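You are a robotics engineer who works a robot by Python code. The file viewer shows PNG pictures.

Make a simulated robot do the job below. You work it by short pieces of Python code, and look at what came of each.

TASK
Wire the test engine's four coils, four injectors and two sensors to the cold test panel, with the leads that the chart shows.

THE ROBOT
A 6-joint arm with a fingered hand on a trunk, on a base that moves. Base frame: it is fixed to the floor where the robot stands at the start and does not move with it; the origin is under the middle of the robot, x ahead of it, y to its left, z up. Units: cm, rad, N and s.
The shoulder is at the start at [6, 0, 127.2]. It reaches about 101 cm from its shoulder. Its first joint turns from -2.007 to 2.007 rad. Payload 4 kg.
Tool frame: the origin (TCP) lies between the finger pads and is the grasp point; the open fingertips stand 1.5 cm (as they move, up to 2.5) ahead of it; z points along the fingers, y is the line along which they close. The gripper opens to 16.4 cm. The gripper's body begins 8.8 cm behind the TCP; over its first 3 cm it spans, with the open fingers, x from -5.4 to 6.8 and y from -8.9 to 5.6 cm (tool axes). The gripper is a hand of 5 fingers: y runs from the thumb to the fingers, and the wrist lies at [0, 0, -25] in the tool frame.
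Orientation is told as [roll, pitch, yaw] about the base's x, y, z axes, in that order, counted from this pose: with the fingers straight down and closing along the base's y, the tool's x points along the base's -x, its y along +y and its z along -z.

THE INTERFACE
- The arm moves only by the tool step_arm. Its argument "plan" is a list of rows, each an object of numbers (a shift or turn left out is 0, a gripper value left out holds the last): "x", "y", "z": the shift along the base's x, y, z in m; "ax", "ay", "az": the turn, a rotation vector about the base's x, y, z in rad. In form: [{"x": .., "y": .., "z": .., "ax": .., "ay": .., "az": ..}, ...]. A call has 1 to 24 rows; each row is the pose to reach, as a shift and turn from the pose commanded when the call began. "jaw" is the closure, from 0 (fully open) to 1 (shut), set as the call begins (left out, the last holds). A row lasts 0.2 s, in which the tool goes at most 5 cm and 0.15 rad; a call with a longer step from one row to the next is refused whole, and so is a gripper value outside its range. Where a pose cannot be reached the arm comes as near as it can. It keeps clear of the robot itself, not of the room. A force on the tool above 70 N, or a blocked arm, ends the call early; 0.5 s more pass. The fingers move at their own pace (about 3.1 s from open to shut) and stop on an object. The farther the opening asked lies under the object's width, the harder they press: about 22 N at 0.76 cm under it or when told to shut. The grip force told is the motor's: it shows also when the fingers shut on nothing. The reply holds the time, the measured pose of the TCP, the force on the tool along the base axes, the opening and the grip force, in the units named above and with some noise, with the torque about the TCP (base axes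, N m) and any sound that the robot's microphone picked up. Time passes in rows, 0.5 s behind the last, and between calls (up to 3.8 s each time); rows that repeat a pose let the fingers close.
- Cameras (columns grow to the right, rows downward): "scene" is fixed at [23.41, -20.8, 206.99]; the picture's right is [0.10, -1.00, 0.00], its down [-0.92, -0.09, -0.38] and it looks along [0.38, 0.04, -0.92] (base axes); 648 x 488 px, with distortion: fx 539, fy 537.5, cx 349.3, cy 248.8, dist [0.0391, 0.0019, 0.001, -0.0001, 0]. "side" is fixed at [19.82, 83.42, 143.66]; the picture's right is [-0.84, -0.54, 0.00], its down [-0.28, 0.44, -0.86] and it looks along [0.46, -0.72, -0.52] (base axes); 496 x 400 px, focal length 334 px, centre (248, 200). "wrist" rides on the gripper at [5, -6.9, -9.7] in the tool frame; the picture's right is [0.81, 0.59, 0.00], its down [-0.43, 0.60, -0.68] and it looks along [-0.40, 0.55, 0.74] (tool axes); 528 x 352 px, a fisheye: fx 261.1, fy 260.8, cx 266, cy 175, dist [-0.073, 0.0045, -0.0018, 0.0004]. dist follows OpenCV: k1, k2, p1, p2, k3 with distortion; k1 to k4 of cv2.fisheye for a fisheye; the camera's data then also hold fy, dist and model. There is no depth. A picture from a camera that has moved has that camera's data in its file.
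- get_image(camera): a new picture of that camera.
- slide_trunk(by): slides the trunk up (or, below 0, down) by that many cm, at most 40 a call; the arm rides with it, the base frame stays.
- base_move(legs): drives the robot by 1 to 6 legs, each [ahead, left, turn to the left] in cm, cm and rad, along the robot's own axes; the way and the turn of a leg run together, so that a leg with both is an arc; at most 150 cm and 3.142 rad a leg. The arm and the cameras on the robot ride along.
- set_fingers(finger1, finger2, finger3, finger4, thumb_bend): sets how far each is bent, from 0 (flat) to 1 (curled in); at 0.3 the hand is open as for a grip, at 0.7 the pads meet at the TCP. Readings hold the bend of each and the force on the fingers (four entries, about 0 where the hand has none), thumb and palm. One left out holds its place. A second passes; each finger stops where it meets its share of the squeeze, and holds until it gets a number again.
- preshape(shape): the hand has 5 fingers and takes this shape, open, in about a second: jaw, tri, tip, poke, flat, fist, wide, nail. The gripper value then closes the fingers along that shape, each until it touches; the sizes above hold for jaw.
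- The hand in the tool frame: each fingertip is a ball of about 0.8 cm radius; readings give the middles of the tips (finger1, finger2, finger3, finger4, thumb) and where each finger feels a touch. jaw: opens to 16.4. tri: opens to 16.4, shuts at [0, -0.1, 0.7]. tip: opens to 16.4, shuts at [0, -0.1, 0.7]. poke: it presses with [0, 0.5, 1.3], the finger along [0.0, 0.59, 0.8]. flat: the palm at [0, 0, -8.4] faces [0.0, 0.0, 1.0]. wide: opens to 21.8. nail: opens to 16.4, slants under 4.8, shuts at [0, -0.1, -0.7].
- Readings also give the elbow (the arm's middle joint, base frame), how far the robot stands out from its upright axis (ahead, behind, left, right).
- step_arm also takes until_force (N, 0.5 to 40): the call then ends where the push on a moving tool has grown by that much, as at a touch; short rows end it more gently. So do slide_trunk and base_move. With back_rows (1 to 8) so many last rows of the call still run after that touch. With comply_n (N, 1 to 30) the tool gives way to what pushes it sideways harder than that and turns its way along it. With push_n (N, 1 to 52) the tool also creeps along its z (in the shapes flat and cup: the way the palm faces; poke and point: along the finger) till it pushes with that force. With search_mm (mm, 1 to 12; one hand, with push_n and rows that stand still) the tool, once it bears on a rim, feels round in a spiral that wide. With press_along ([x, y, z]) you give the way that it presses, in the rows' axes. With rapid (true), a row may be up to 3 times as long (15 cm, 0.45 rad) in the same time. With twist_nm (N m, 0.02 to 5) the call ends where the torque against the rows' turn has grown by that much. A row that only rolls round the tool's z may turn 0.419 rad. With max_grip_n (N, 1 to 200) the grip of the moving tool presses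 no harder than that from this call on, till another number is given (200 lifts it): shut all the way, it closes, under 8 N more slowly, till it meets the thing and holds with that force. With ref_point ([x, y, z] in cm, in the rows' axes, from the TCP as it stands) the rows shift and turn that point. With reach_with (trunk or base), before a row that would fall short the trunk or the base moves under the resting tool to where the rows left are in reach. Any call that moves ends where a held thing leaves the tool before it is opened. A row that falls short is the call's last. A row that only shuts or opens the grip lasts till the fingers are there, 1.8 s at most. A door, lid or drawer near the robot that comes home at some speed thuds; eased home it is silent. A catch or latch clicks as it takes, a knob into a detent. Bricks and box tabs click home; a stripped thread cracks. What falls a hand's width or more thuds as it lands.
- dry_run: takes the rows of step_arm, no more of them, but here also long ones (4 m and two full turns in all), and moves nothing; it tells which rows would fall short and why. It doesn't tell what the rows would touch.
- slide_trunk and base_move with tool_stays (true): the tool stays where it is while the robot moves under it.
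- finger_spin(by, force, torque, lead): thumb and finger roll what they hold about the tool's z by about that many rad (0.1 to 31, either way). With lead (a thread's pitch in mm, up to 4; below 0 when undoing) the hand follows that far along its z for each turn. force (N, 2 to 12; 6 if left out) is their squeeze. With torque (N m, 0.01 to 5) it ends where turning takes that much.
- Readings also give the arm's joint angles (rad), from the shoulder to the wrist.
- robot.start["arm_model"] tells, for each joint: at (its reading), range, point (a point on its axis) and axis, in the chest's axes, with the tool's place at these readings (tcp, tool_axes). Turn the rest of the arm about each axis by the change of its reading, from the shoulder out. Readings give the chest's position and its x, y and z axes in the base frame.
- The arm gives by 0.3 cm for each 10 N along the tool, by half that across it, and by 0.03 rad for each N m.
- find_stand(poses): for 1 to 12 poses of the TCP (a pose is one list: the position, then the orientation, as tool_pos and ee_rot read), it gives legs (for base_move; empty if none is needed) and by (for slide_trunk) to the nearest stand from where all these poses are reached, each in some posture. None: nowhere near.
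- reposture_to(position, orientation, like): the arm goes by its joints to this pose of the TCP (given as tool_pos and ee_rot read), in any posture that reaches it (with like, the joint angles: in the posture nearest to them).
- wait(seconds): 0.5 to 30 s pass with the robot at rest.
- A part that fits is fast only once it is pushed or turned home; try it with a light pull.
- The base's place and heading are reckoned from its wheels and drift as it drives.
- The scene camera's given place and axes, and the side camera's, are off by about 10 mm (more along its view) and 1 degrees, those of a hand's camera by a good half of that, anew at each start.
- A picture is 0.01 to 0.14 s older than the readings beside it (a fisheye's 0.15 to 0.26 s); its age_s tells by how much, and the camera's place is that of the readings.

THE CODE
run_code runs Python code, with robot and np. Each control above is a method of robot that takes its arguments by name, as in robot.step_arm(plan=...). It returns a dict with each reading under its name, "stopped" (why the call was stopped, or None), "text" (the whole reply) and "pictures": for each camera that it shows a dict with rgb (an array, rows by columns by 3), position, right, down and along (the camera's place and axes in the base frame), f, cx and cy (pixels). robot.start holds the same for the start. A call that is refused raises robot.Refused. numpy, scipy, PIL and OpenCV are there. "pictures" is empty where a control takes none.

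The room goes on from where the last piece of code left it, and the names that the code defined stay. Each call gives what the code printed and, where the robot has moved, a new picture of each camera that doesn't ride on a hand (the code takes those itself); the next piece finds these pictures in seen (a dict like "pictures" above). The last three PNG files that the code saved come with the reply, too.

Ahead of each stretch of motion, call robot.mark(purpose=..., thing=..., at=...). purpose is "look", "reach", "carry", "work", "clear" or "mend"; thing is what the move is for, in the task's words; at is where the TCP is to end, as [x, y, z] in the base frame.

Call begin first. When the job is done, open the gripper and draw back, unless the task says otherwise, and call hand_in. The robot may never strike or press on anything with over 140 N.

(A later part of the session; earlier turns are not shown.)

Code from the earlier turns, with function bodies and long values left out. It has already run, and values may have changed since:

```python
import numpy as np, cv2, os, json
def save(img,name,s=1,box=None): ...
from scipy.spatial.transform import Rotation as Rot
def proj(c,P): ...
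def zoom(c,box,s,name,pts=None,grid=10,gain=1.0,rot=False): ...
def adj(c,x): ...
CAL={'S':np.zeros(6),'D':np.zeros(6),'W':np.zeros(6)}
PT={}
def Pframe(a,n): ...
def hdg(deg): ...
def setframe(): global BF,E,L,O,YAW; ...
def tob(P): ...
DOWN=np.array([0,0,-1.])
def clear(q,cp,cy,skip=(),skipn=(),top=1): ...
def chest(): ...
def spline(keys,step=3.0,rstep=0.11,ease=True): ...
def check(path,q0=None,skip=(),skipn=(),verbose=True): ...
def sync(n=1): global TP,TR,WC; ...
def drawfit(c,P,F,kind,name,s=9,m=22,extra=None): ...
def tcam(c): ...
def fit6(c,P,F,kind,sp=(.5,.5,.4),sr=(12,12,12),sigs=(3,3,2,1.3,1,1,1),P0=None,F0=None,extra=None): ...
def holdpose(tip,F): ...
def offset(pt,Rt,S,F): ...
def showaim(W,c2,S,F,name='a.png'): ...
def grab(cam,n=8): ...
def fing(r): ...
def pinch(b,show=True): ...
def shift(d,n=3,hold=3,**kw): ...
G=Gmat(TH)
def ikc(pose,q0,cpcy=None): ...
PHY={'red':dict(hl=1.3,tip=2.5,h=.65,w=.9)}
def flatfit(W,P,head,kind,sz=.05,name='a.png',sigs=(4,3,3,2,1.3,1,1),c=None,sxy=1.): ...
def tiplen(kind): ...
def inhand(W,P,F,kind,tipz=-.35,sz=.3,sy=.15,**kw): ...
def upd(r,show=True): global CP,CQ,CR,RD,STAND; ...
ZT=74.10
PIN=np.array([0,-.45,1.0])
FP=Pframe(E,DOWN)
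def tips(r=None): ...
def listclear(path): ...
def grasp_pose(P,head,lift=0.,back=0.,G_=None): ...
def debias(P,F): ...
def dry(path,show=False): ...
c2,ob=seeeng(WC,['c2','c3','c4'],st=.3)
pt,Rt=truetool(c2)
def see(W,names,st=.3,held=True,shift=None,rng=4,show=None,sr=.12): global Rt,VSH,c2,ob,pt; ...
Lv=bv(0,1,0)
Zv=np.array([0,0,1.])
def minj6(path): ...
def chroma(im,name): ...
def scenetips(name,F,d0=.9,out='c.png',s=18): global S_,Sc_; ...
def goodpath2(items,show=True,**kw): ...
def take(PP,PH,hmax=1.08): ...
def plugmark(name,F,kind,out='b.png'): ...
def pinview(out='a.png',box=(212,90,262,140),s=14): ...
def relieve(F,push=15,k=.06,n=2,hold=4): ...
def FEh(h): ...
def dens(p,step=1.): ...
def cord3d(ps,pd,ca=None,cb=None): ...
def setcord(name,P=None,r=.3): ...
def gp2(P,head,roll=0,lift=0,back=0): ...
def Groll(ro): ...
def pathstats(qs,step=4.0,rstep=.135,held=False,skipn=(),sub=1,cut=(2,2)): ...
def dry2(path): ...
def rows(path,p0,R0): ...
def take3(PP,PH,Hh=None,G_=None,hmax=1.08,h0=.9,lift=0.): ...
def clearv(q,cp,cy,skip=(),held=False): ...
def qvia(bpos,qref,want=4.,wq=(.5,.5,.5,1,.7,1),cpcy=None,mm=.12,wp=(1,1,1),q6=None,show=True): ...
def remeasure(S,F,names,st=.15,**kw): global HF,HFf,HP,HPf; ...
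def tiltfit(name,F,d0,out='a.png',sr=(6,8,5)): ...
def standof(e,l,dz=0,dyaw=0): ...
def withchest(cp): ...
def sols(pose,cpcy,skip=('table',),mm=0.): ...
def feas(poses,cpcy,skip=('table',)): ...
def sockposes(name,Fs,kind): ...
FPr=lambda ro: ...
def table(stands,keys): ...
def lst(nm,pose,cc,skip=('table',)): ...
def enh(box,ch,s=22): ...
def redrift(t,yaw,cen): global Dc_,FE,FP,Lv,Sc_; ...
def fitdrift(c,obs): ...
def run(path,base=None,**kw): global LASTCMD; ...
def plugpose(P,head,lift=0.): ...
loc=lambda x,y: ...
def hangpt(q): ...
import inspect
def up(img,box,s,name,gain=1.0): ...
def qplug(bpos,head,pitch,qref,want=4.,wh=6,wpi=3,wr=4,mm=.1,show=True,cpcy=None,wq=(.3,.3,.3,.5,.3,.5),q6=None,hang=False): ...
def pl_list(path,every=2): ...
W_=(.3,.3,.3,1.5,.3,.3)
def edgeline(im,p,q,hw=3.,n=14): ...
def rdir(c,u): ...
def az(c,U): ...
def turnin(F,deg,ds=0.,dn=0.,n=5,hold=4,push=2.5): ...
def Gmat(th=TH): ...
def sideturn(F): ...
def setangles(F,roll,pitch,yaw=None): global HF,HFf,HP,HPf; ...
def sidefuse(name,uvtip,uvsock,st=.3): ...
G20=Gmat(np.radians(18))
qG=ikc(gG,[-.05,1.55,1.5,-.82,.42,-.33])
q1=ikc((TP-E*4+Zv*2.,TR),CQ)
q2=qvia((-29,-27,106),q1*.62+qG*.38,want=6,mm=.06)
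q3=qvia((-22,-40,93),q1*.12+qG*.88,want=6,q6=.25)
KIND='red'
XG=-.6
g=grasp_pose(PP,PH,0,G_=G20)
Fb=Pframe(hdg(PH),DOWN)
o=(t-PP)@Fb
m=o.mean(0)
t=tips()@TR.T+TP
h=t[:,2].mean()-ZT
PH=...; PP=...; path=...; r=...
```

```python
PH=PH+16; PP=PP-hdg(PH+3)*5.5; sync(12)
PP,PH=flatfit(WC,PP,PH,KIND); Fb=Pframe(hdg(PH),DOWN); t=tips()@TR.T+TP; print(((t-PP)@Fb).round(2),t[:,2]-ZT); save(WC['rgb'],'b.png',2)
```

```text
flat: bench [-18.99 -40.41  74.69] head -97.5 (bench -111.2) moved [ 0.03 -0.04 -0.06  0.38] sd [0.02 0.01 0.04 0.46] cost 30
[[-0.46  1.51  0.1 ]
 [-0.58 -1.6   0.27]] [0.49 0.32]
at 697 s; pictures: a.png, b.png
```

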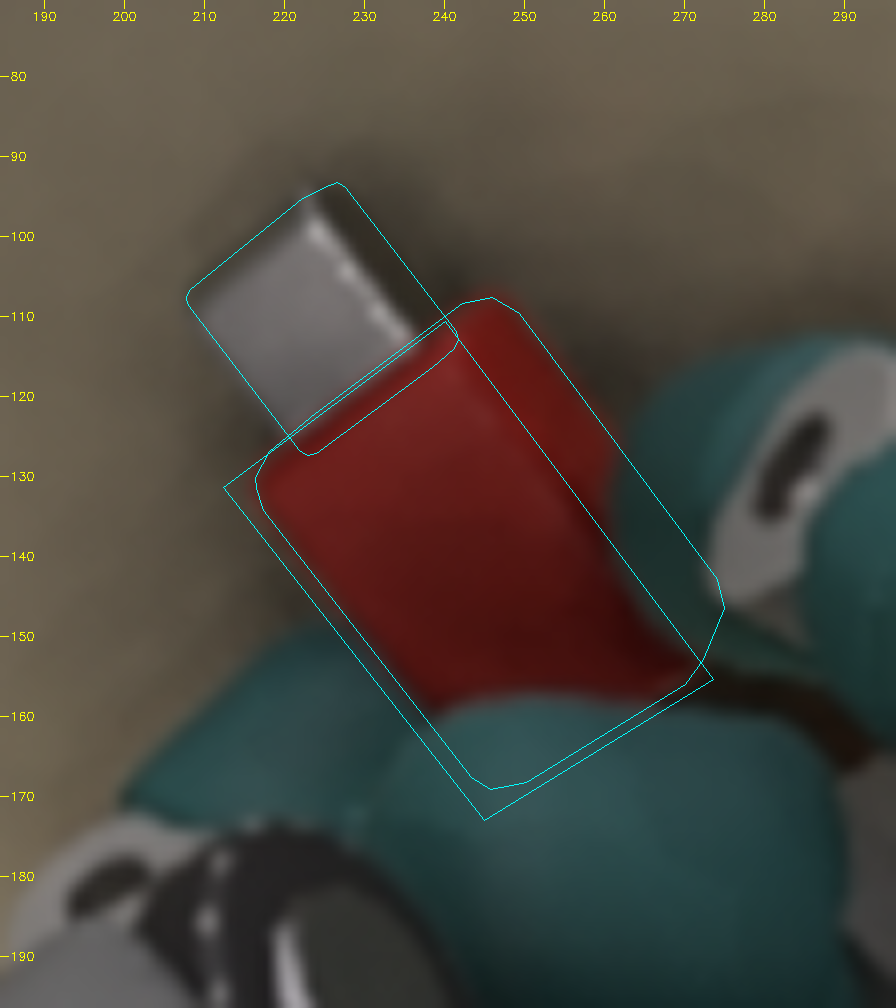

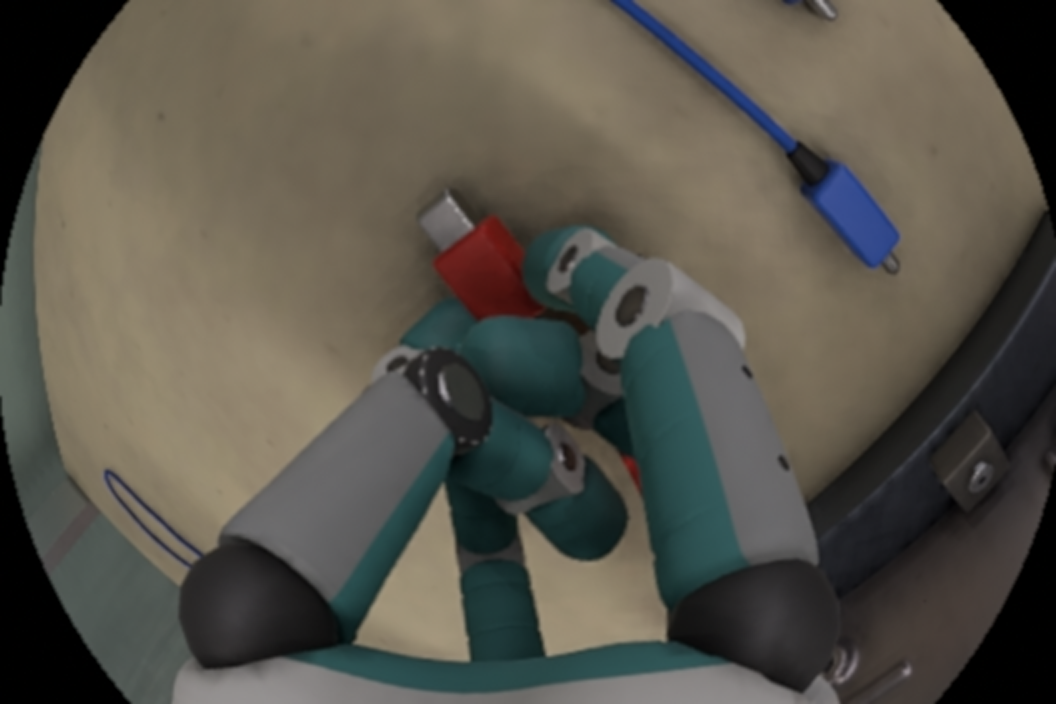

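```python
robot.mark(purpose='mend',thing='red plug of coil 4: pinch again at its middle height',at=(TP+Zv*.1).round(1).tolist())
pinch(.635); sync(6); PP,PH=flatfit(WC,PP,PH,KIND); Fb=Pframe(hdg(PH),DOWN); t=tips()@TR.T+TP; print(((t-PP)@Fb).round(2),t[:,2]-ZT)
```

```text
t=698.1 q [-0.06  1.62  1.38 -0.83  0.4  -0.32] stop:  ['touch: [-, -, -, [-1.79, -0.08, 1.86], -]']
   bend 0.63 0.64 f1 [ 1.73 -0.6   1.35] f4 [-1.63 -0.46  1.35] forces [0.1, 0.0, 0.0, 2.2, 0.1, 0.0] F bench [0.1 0.3 2.1]
flat: bench [-19.05 -40.46  74.71] head -94.9 (bench -108.6) moved [-0.05 -0.06 -0.04  2.63] sd [0.02 0.01 0.04 0.52] cost 26
[[-0.44  1.63  0.02]
 [-0.33 -1.73  0.09]] [0.59 0.52]
at 699 s; pictures: scene, side, a.png
```

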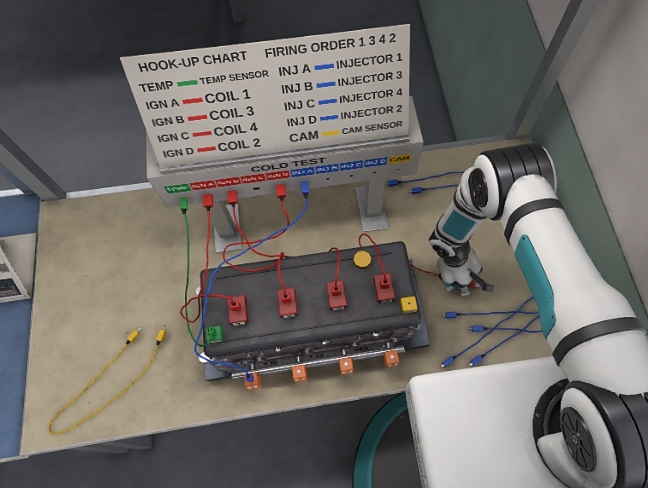

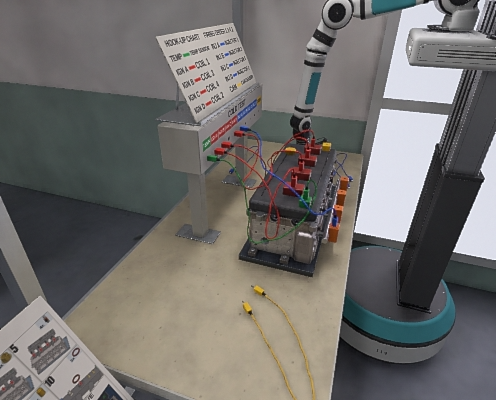

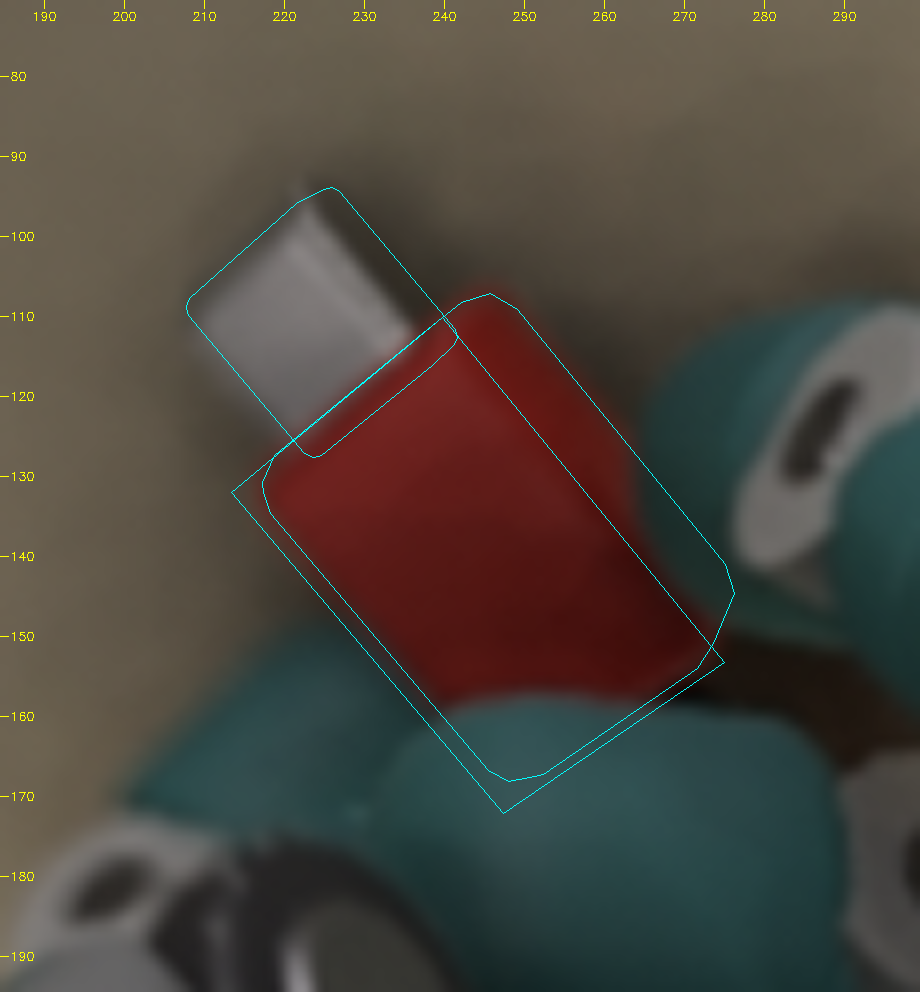

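```python
shift(Zv*.3,n=1,hold=1); sync(6); PP,PH=flatfit(WC,PP,PH,KIND); Fb=Pframe(hdg(PH),DOWN); t=tips()@TR.T+TP; print(((t-PP)@Fb).round(2),t[:,2]-ZT)
```

```text
t=700.0 q [-0.06  1.61  1.4  -0.83  0.4  -0.32] stop:  
   bend 0.64 0.63 f1 [ 1.64 -0.48  1.21] f4 [-1.92 -0.55  1.2 ] forces [0.1, 0.0, 0.0, 0.0, 0.0, 0.0] F bench [0.4 0.2 0.2]
   bench [-18.49 -39.28  76.01]
flat: bench [-18.98 -40.71  74.73] head -103.1 (bench -116.8) moved [ 0.12 -0.23 -0.02 -8.18] sd [0.02 0.01 0.04 0.46] cost 26
[[-0.54  1.79 -0.3 ]
 [-0.73 -1.77 -0.31]] [0.93 0.94]
at 700 s; pictures: scene, side, a.png
```

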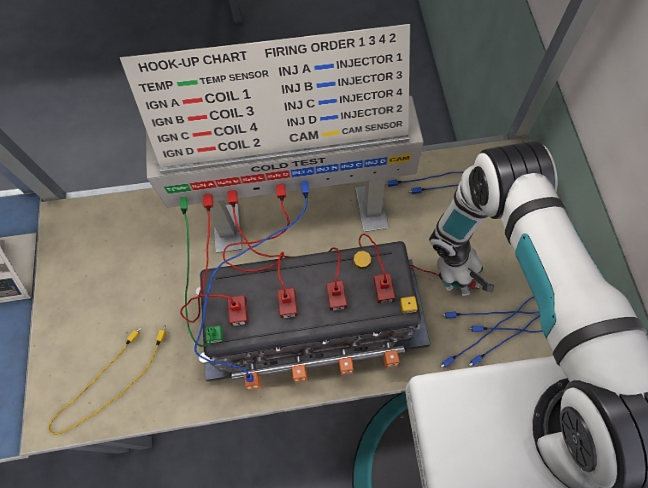

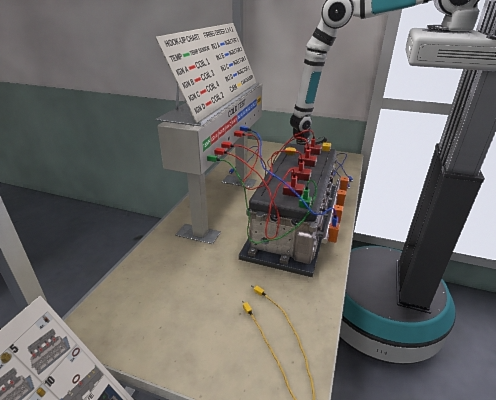

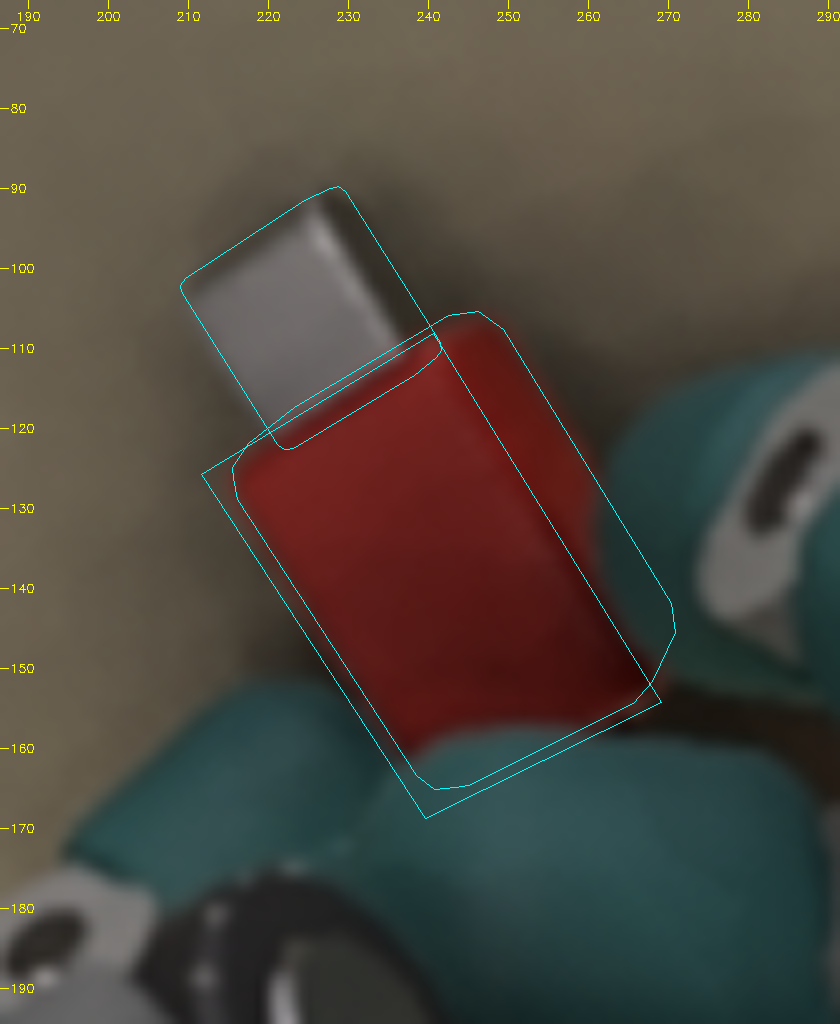

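```python
pinch(.73); sync(6); t=tips()@TR.T+TP; print('over bench',t[:,2]-ZT)
PP,PH=flatfit(WC,PP,PH,KIND,sz=.15,name='b.png')
c0_=TP+TR@tips().mean(0); tl=tips().mean(0); hh=np.degrees(np.arctan2(*(TR@G20[:,0])[[1,0]])); print('pinch point',tob(c0_),'hand heading',hh-YAW)
dz=float(np.clip(.95-(c0_[2]-ZT),-.2,.2)); path=[]; N=7
for i in range(1,N+1):
    u=i/N; us=u*u*(3-2*u); hd=hh-18*us
    R=grasp_pose(PP,hd,G_=Gmat(np.radians(18+19*u**1.5)))[1]; cpt_=c0_+hdg(hh+3)*6*us+Zv*dz*us; path.append((cpt_-R@tl,R))
path+=[path[-1]]; check(path,skip=('table',))
robot.mark(purpose='carry',thing='red plug of coil 4: slide it clear of the engine for a slanted grip',at=path[-1][0].round(1).tolist())
if dry(path):
    Pt=TR.T@(PP-TP); r=run(path); fing(r); sync(10)
    P_,F_=inhand(WC,PIN+G@[.3,0,.15],G@Rot.from_euler('y',5,degrees=True).as_matrix(),KIND,tipz=-.25,sz=.15,sr=(2,10,6))[:2]; drawfit(tcam(WC),P_,F_,KIND,'a.png',8); print('tips over bench',(tips()@TR.T+TP)[:,2]-ZT)
```

```text
t=701.2 q [-0.06  1.61  1.4  -0.83  0.4  -0.32] stop:  ['touch: [[0.84, -0.36, 1.02], -, -, [-0.99, -0.38, 1.04], -]']
   bend 0.65 0.65 f1 [ 1.57 -0.44  1.2 ] f4 [-1.56 -0.36  1.22] forces [5.2, 0.1, 0.0, 5.3, 0.0, 0.1] F bench [-0.2 -0.5  1.6]
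over bench [1.08 1.01]
flat: bench [-19.   -40.56  74.44] head -100.0 (bench -113.7) moved [-0.05  0.15 -0.31  3.07] sd [0.04 0.01 0.08 0.47] cost 30
pinch point [-18.89 -40.    75.15] hand heading -112.69031059154139
rows 8 margin 0.55 dq 0.10 q end [-0.02  1.8   1.05 -0.64  0.86 -0.29] min clear [(3.8, 'elugs', 'wrist', 6), (3.8, 'elugs', 'wrist', 7)] end (3.8, 'elugs', 'wrist', 7)
t=703.1 q [-0.02  1.79  1.05 -0.64  0.86 -0.29] stop:  ['touch: [[0.91, -0.3, 0.81], -, -, [-0.99, -0.26, 0.93], -]']
   err [ 0.01  0.1  -0.15] [-0.04 -0.03  0.03] bench [-20.19 -44.76  75.63]
   bend 0.66 0.65 f1 [ 1.5  -0.3   1.19] f4 [-1.44 -0.3   1.16] forces [5.6, 0.1, 0.0, 4.7, 0.0, 0.0] F bench [-0.1  1.   1.2]
in hand: shift [ 0.22 -0.04  0.39] roll,pitch,yaw [-0.3 -3.8 -3. ] sd [0.02, 0.04, 0.1, 1.28, 1.59, 0.72] cost 16 co [-0.16, 0.09] tips [[-0.32, 1.53, -0.12], [-0.19, -1.41, -0.17]]
tips over bench [0.76 0.78]
at 703 s; pictures: scene, side, b.png, a.png
```

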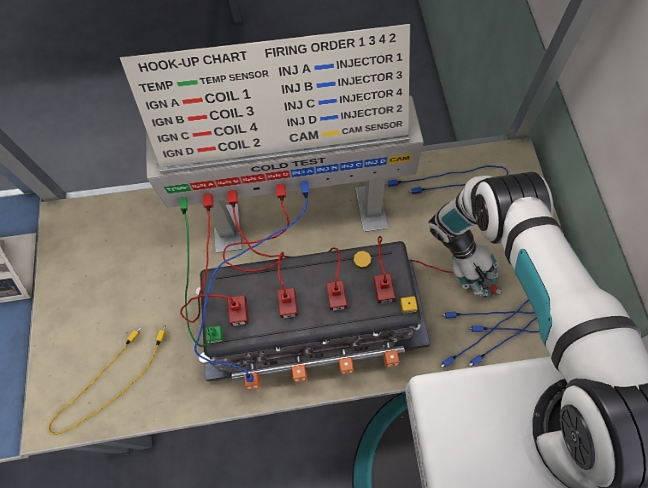

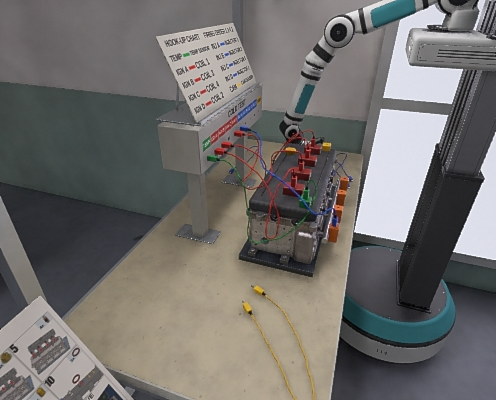

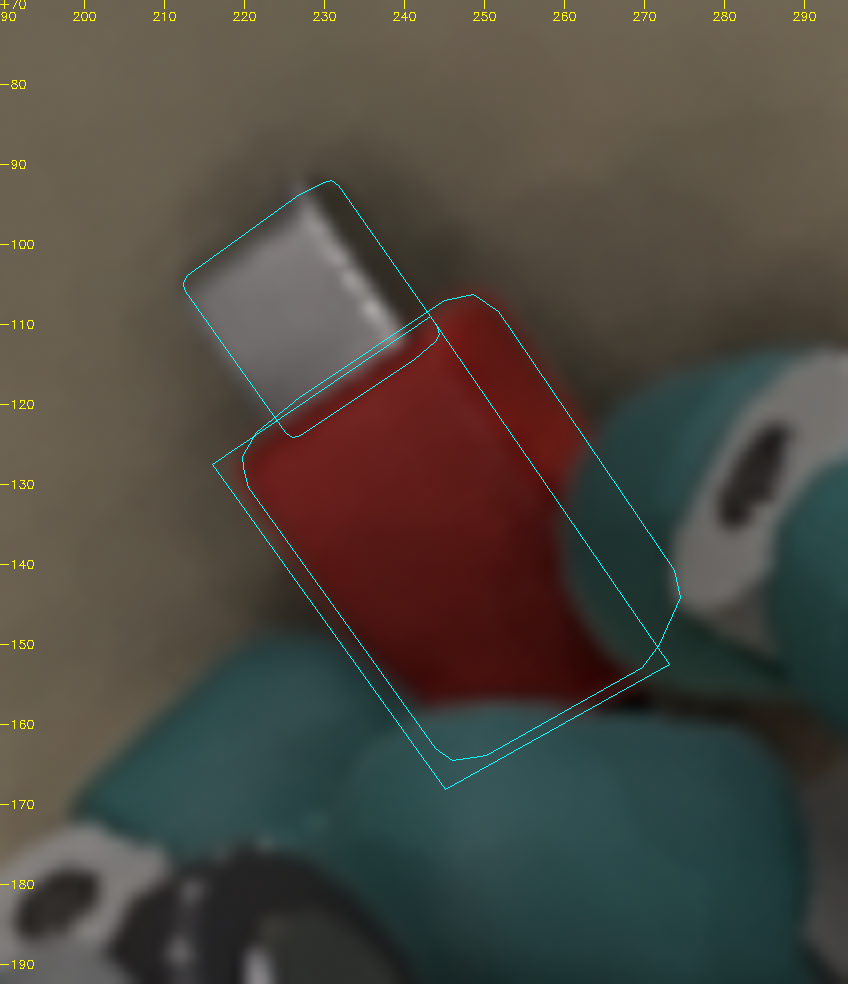

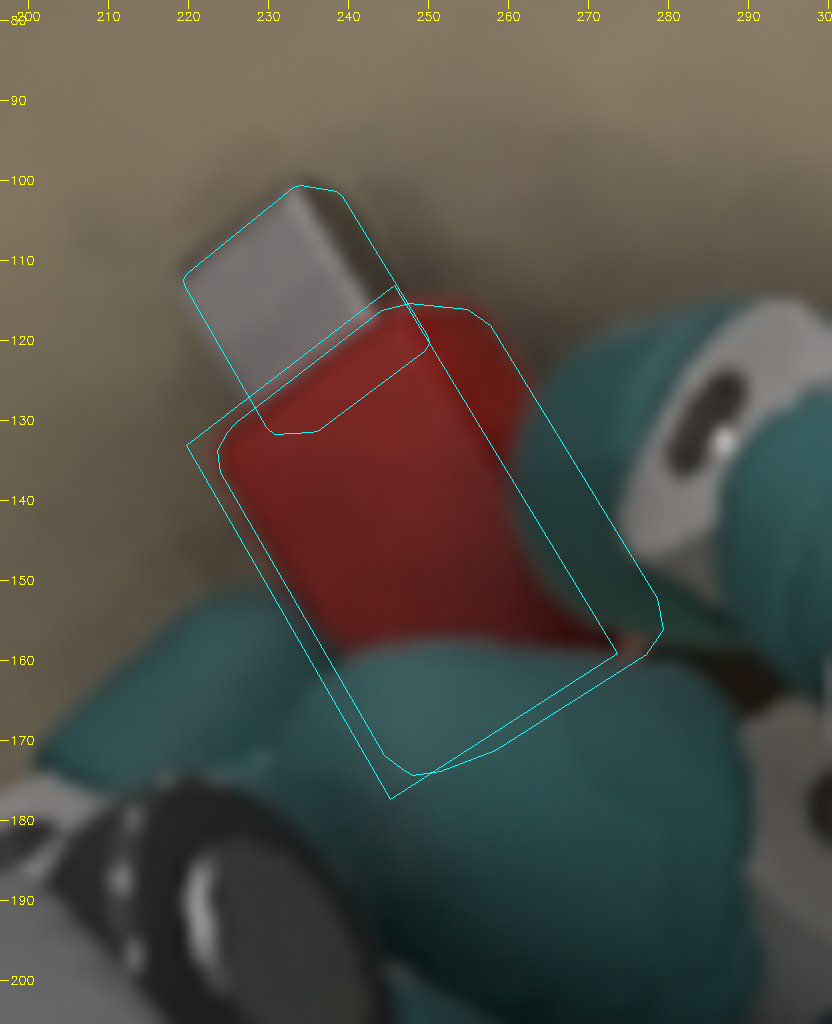

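```python
pinch(.9); sync(10); WG=WC; tw=tips()@TR.T+TP; TIPZ=float(ZT+.65-tw[:,2].mean()); print(TIPZ)
HPf,HFf=inhand(WC,P_,F_,KIND,tipz=TIPZ,sz=.08,sr=(2,2,6))[:2]; HP,HF=debias(HPf,HFf)
setcord('red4'); S=PT['IGNC']; F=FP; gE=holdpose(S-1.6*F[:,0],F); lst('IGNC',gE,chest())
qE=ikc(gE,[-.81,1.11,1.42,-1.23,.46,-1.23]); qE0=ikc(holdpose(S-4.2*F[:,0]+Zv*2.5,F),qE)
q1=ikc((TP+Zv*4+E*1.5,TR),CQ)
q2=qplug((-10,-44,95),-120,0,[0,1.3,1.5,-.75,.8,-.3],wq=W_,wh=2,wr=1,wpi=2,want=5)
q3=qplug((-9,-34,116),-90,-5,[-.2,.7,1.9,-.9,.6,-.6],wq=W_,wh=2,wr=1,wpi=2,want=6)
q4=qplug((-11,-14,124),-45,-5,[-.6,.5,2.,-1.1,.45,-.9],wq=W_,wh=2,wr=1,wpi=2,want=6,q6=.25)
q5=qplug((-10,4,116),-8,0,(q4*.3+qE*.7),wq=W_,wh=2,wr=1,wpi=2,q6=.25)
path=goodpath2([q1,q2,q3,q4,q5,qE0,qE])
if path: pl_list(path)
```

```text
t=704.0 q [-0.02  1.79  1.05 -0.64  0.86 -0.29] stop:  ['touch: [[0.85, -0.29, 0.77], -, -, [-1.02, -0.18, 0.92], -]']
   bend 0.66 0.66 f1 [ 1.5  -0.3   1.19] f4 [-1.53 -0.2   1.09] forces [8.0, 0.1, 0.0, 7.4, 0.0, 0.0] F bench [-0.7  0.2  1.5]
-0.12116523287718906
in hand: shift [ 0.16 -0.01  0.36] roll,pitch,yaw [ 0.1 -3.8 -3.3] sd [0.02, 0.03, 0.06, 1.27, 1.26, 0.63] cost 13 co [-0.04, 0.08] tips [[-0.27, 1.5, -0.11], [-0.23, -1.54, -0.13]]
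IGNC       0.89 [-0.84  1.09  1.48 -1.28  0.52 -1.13] cl 1.0 sum -2.4 | 0.89 [-0.84  1.09  1.48  1.86 -0.52  2.01] cl 1.0 sum 3.9
   via [-10. -44.  95.] [-0.02  1.2   1.58 -0.78  0.64 -0.3 ] (5.0, 'panel', 'wrist') head -118 pitch -11 roll -10 hang [ -7.2 -38.4  94.2]
   via [ -9. -34. 116.] [-0.28  0.69  1.91 -0.84  0.8  -0.56] (6.1, 'panel', 'f3pip') head -89 pitch -4 roll -10 hang [ -9.2 -27.8 115.1]
   via [-11. -14. 124.] [-0.66  0.45  2.07 -1.03  0.67 -0.79] (9.6, 'ch1', 'f4tip') head -43 pitch -2 roll -12 hang [-15.5  -9.7 123. ]
   via [-10.   4. 116.] [-0.88  0.78  1.76 -1.19  0.6  -1.06] (7.7, 'panel', 'f4tip') head -8 pitch 1 roll -2 hang [-16.1   4.8 115. ]
rows 27 margin 0.49 dq 0.11 q end [-0.84  1.09  1.48 -1.28  0.52 -1.13] min clear [(1.0, 'PIGNB', 'f4dip', 26), (1.2, 'PIGNB', 'f4tip', 25)] end (1.0, 'PIGNB', 'f4dip', 26)
   way [[-20, -45, 78], [-14, -44, 88], [-9, -44, 99], [-9, -39, 110], [-9, -31, 118], [-10, -21, 123], [-11, -11, 124], [-11, 0, 119], [-8, 7, 110]] min|j6| 0.522 dry True
0 [-20. -45.  78.] [-0.02  1.74  1.1  -0.63  0.87 -0.3 ] h -127 p 1 r -2 [(2.5, 'table', 'f4tip'), (4.9, 'elugs', 'wrist')]
2 [-16. -45.  85.] [-0.02  1.52  1.3  -0.67  0.81 -0.3 ] h -125 p -3 r -4 [(5.2, 'panel', 'wrist'), (9.3, 'table', 'f1tip')]
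4 [-11. -44.  91.] [-0.02  1.31  1.5  -0.75  0.67 -0.3 ] h -120 p -9 r -8 [(4.8, 'panel', 'wrist'), (7.6, 'ch1', 'wrist')]
6 [ -9. -44.  99.] [-0.03  1.11  1.65 -0.79  0.65 -0.32] h -116 p -11 r -11 [(6.2, 'panel', 'wrist'), (7.0, 'ch1', 'wrist')]
8 [ -9. -41. 106.] [-0.1   0.93  1.76 -0.81  0.71 -0.39] h -107 p -8 r -11 [(6.9, 'panel', 'lobe'), (7.3, 'ch1', 'hous')]
10 [ -9. -37. 113.] [-0.21  0.77  1.86 -0.83  0.78 -0.5 ] h -96 p -5 r -10 [(6.1, 'panel', 'f3pp'), (7.3, 'ch1', 'kn')]
12 [ -9. -31. 118.] [-0.34  0.63  1.95 -0.86  0.79 -0.6 ] h -81 p -4 r -10 [(7.5, 'ch1', 'f4pip'), (7.5, 'panel', 'f4dip')]
14 [-10. -24. 121.] [-0.48  0.52  2.02 -0.93  0.74 -0.67] h -66 p -4 r -11 [(7.5, 'ch1', 'f4dip'), (8.5, 'panel', 'f4tip')]
16 [-11. -17. 123.] [-0.6   0.46  2.06 -0.99  0.69 -0.74] h -51 p -3 r -12 [(8.9, 'ch1', 'f4tip'), (10.7, 'panel', 'f4tip')]
18 [-11. -11. 124.] [-0.71  0.47  2.05 -1.06  0.65 -0.84] h -35 p -2 r -10 [(9.9, 'ch1', 'f4tip'), (11.5, 'panel', 'f4tip')]
20 [-11.  -3. 121.] [-0.81  0.58  1.94 -1.12  0.63 -0.95] h -21 p -0 r -6 [(9.8, 'ch1', 'f4tip'), (10.2, 'panel', 'f4tip')]
22 [-10.   3. 117.] [-0.88  0.75  1.79 -1.18  0.61 -1.05] h -9 p 1 r -2 [(8.1, 'panel', 'f4tip'), (9.3, 'ch1', 'f4tip')]
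24 [ -8.   7. 110.] [-0.88  0.95  1.63 -1.27  0.55 -1.08] h -1 p 0 r -0 [(3.9, 'PIGND', 'f1tip'), (4.4, 'PIGNB', 'f4tip')]
26 [ -5.   8. 106.] [-0.84  1.09  1.48 -1.28  0.52 -1.13] h 0 p -0 r -0 [(1.0, 'PIGNB', 'f4dip'), (1.3, 'PIGND', 'f1tip')]
at 704 s; pictures: scene, side
```

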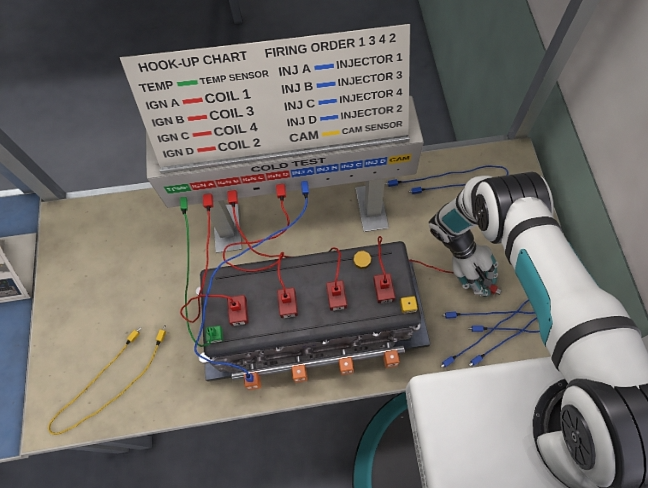

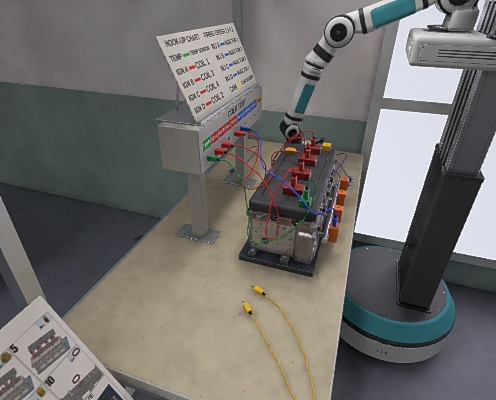

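```python
robot.mark(purpose='carry',thing='red plug to IGN C',at=holdpose(S+.9*F[:,0],F)[0].round(1).tolist())
r=run(path[:12]); fing(r); sync(4)
P_,F_=inhand(WC,HPf,HFf,KIND,tipz=TIPZ,sz=.08,sr=(2,8,6))[:2]; drawfit(tcam(WC),P_,F_,KIND,'b.png',6)
S_=grab('scene',6); zoom(S_,(330,180,500,320),6,'a.png',gain=1.2); D_=grab('side',6); zoom(D_,(230,70,350,190),7,'c.png',gain=1.2)
```

```text
t=707.0 q [-0.27  0.69  1.92 -0.85  0.8  -0.56] stop:  ['touch: [[0.95, -0.23, 0.85], -, -, [-0.96, -0.2, 0.79], -]']
   err [-0.02 -0.3   0.02] [-0.12 -0.1   0.05] bench [ -9.23 -34.43 115.78]
   bend 0.66 0.66 f1 [ 1.47 -0.25  1.15] f4 [-1.53 -0.2   1.09] forces [7.1, 0.1, 0.1, 7.1, 0.1, 0.0] F bench [-0.4  0.3 -0.4]
in hand: shift [ 0.12 -0.05  0.36] roll,pitch,yaw [-0.5 -7.2 -3.5] sd [0.02, 0.03, 0.06, 1.16, 1.01, 0.67] cost 26 co [-0.09, -0.12] tips [[-0.3, 1.5, -0.07], [-0.19, -1.49, -0.12]]
at 709 s; pictures: scene, side, b.png, a.png, c.png
```

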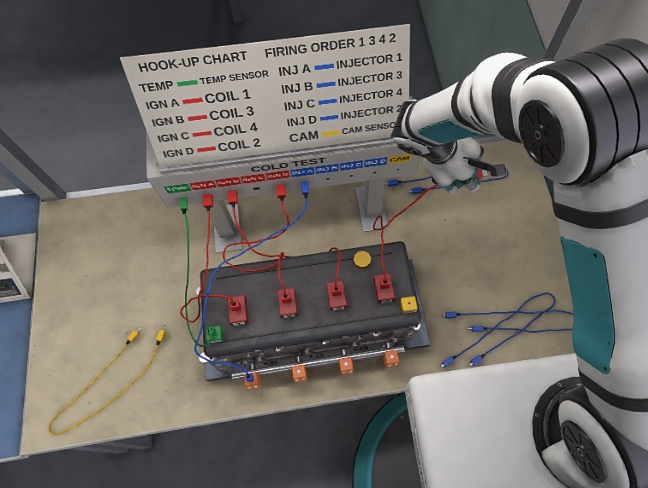

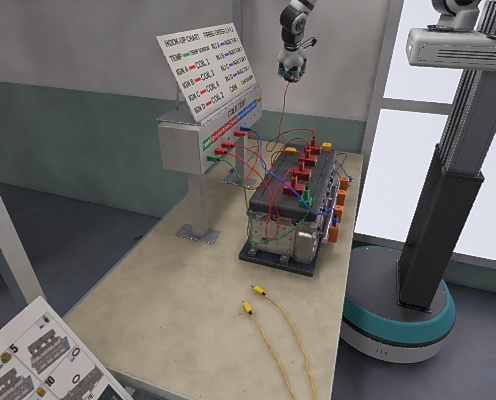

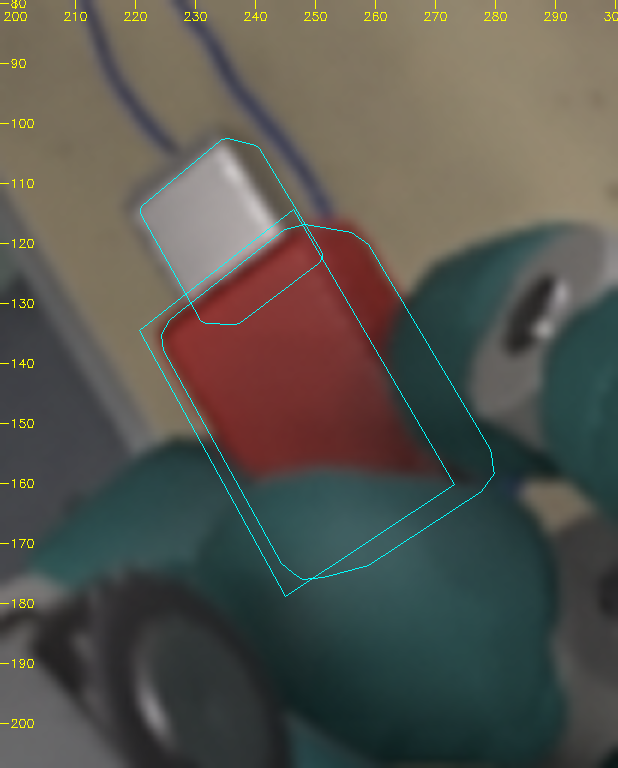

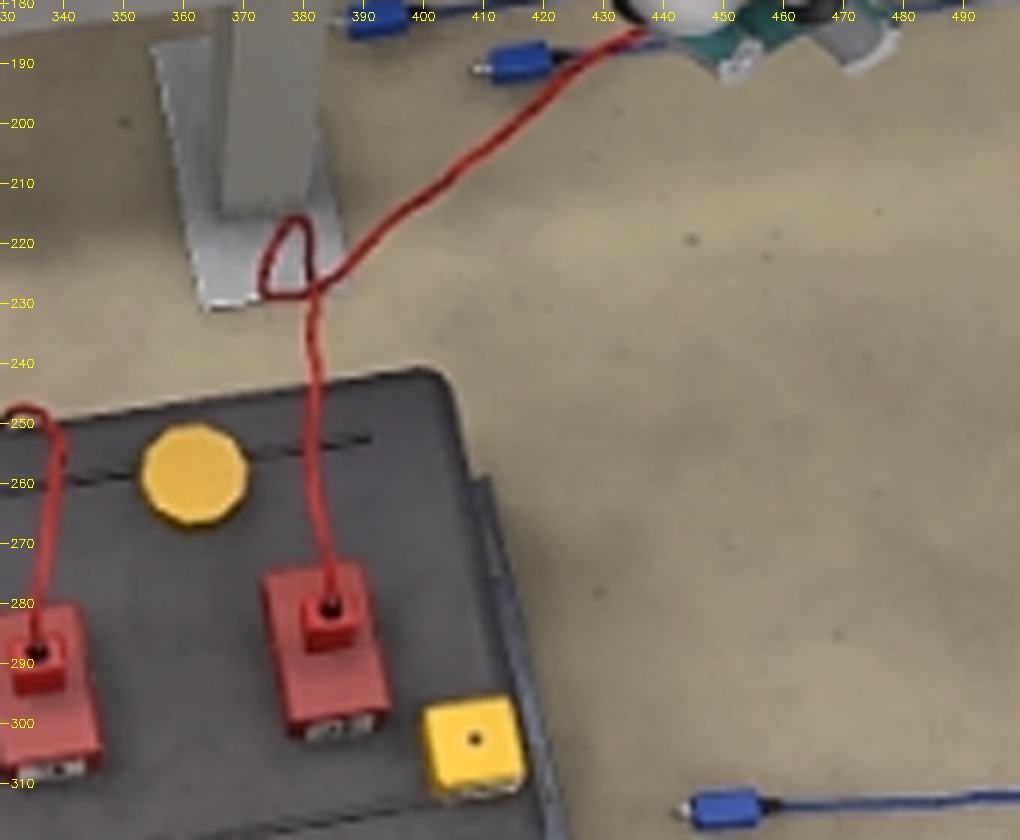

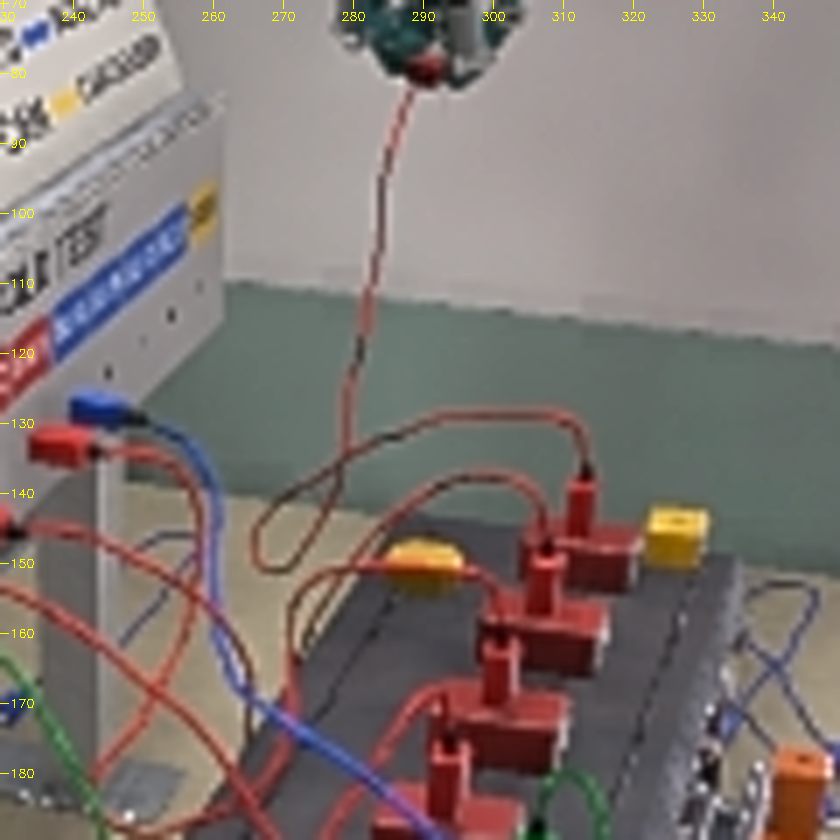

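```python
r=run(path[12:],base=path[11]); fing(r); sync(14)
HPf,HFf=inhand(WC,HPf,HFf,KIND,tipz=TIPZ,sz=.08,sr=(2,6,6))[:2]; HP,HF=debias(HPf,HFf)
see(WC,['IGNC','INJB'],st=.4,shift=[.2,-.4,0],rng=7,show='c.png'); o,a=offset(pt,Rt,S,F); showaim(WC,c2,S,F); sideturn(F); save(WC['rgb'],'b.png',2)
```

```text
t=712.2 q [-0.84  1.08  1.48 -1.28  0.52 -1.13] stop:  ['touch: [[0.87, -0.22, 0.8], -, -, [-0.94, -0.18, 0.76], -]']
   err [-0.16  0.15 -0.12] [-0.07  0.01 -0.05] bench [ -5.49   7.99 105.9 ]
   bend 0.66 0.66 f1 [ 1.47 -0.25  1.15] f4 [-1.53 -0.2   1.09] forces [7.0, 0.0, 0.0, 6.9, 0.0, 0.1] F bench [ 1.1 -1.  -0.4]
in hand: shift [ 0.14 -0.03  0.42] roll,pitch,yaw [-0.1 -0.8 -2.6] sd [0.02, 0.02, 0.05, 1.01, 1.17, 0.59] cost 49 co [-0.3, -0.19] tips [[-0.29, 1.49, -0.18], [-0.23, -1.51, -0.2]]
view shift (bench) [ 0.05 -0.24 -0.08] rot [-0. -0. -0.] sd [0.09 0.13 0.37] res {'IGNC': [0.0, -0.0]}
   total view shift [ 0.25 -0.64 -0.08]
tip from socket (along,side,down) [-1.49  0.47  0.11] angles [-0.4  2.9  0.7]
   turn about the axis by tips line / nominal grip / picture fit [-1.7 -2.  -0.4]
at 712 s; pictures: scene, side, c.png, a.png, b.png
```

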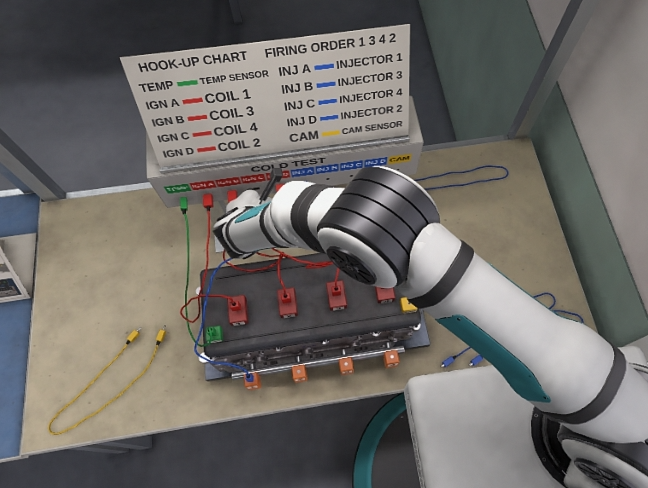

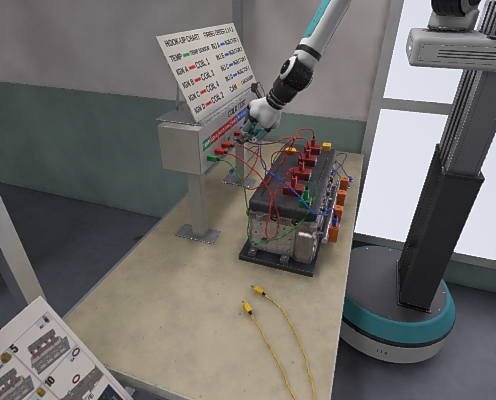

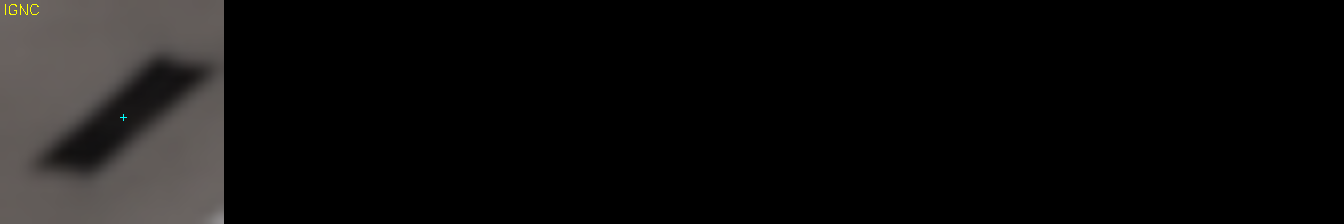

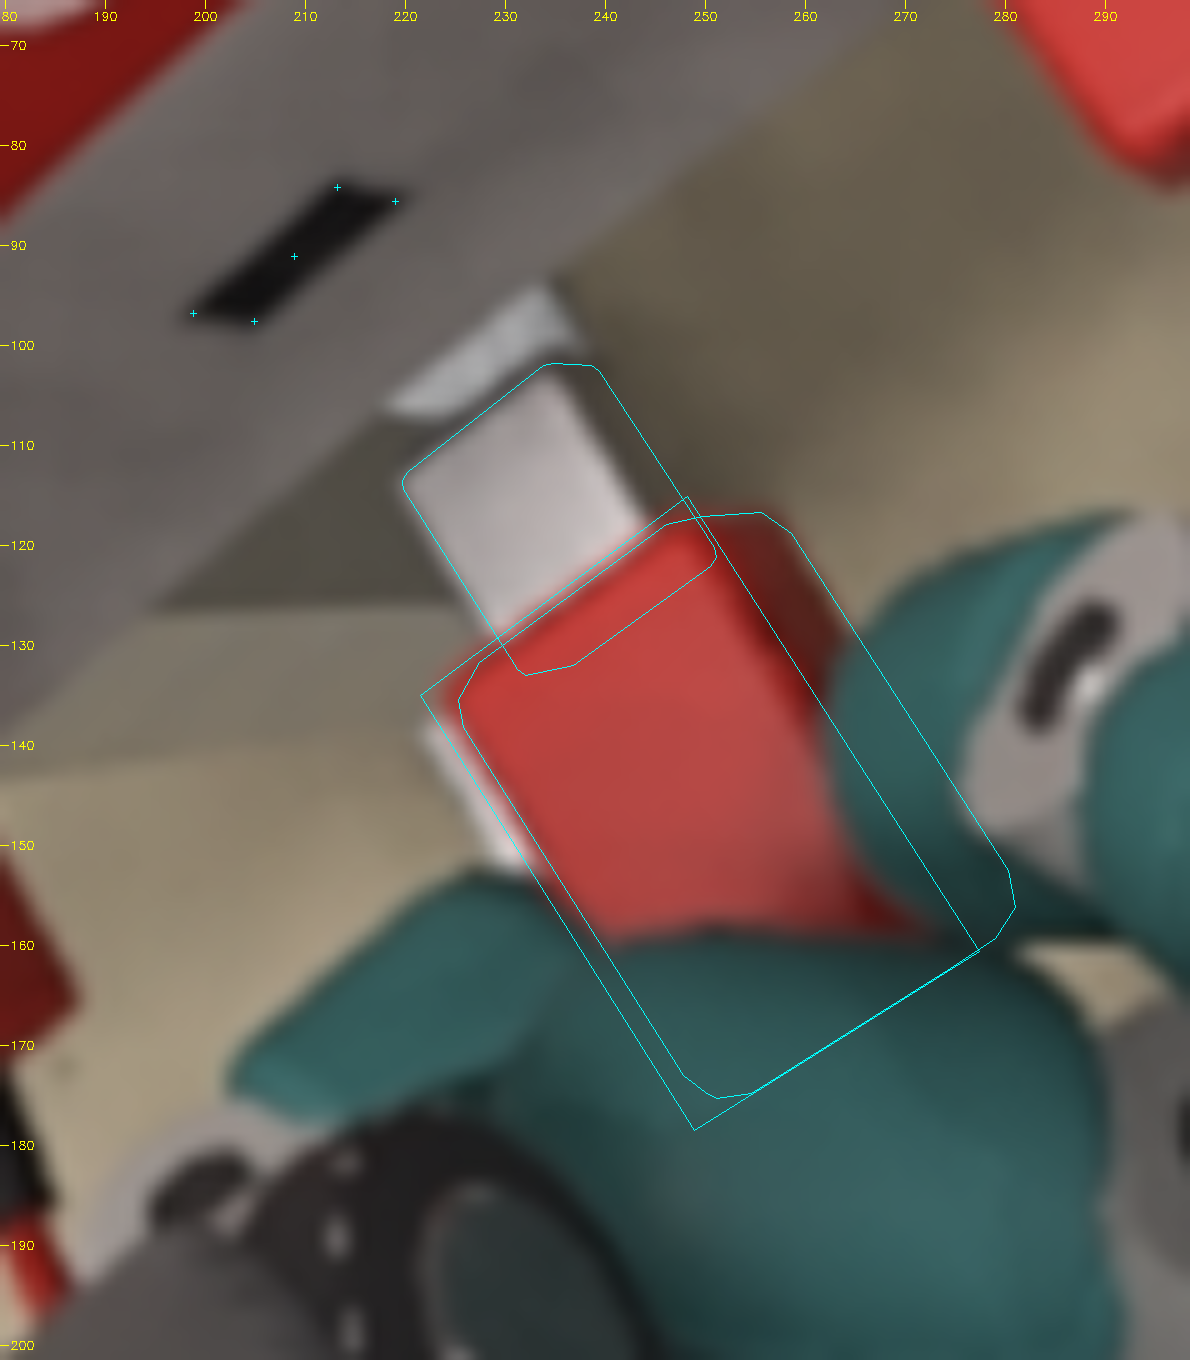

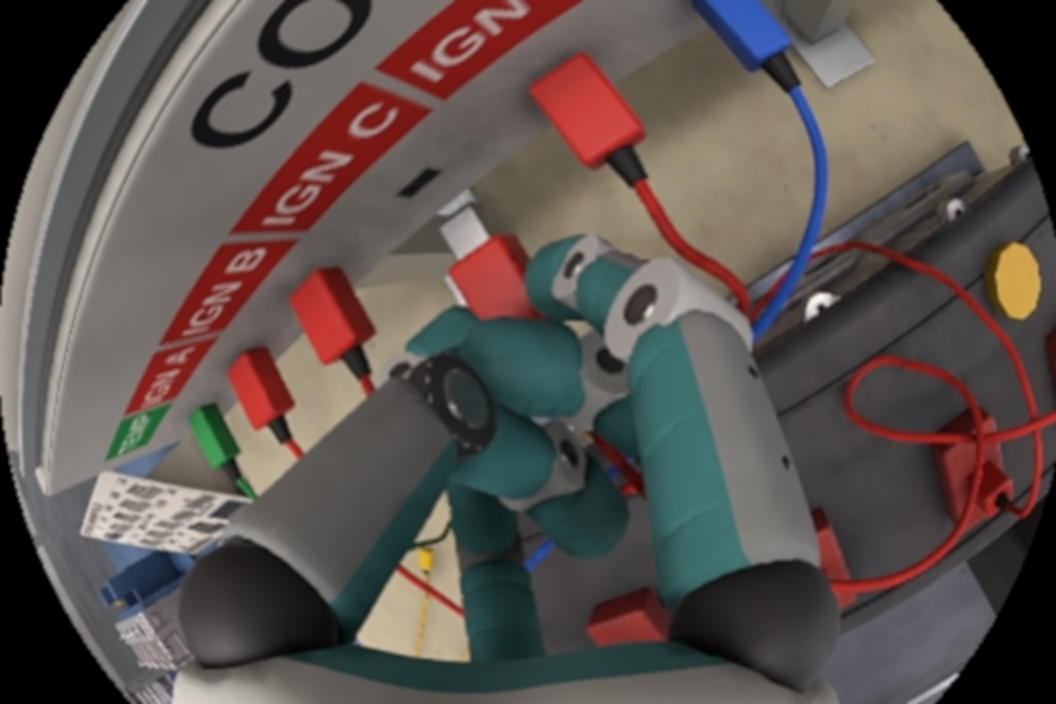

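```python
D_=grab('side',64); Dc_=adj(D_,CAL['D'])
tipw=pt+Rt@(HP+HF[:,0]*tiplen(KIND)); u=proj(Dc_,np.array([tipw,pt+Rt@HP,S,S+Zv*.5,S+Lv*.5,S-E*.5])); print(u)
zoom(D_,(218,126,248,152),30,'b.png',pts=u[:3],gain=1.3,grid=2)
# neighbours' seated plugs as landmarks
for nm in ('IGND','IGNB'):
    P0=PT[nm]+F[:,0]*(-PHY['red']['hl']-.08); c=dict(c2); o_=fit6(c,P0,F,'red',sp=(.3,.4,.4),sr=(1.5,1.5,2)); print(nm,o_[2])
    drawfit(c,o_[0],o_[1],'red','a.png' if nm=='IGND' else 'c.png',7)
```

```text
[[233.2  138.43]
 [241.07 139.98]
 [228.23 137.99]
 [228.19 136.48]
 [227.62 138.54]
 [229.71 138.19]]
IGND {'x': [0.06, -0.03, 0.15, -0.05, 2.5, 1.48, -0.54, 0.0], 'sd': [0.01, 0.01, 0.03, 0.92, 0.71, 0.25], 'cost': 35}
IGNB {'x': [0.08, -0.07, 0.1, 1.85, 1.86, 0.92, 0.32, 0.04], 'sd': [0.01, 0.03, 0.04, 0.74, 0.61, 0.5], 'cost': 25}
at 712 s; pictures: b.png, a.png, c.png
```

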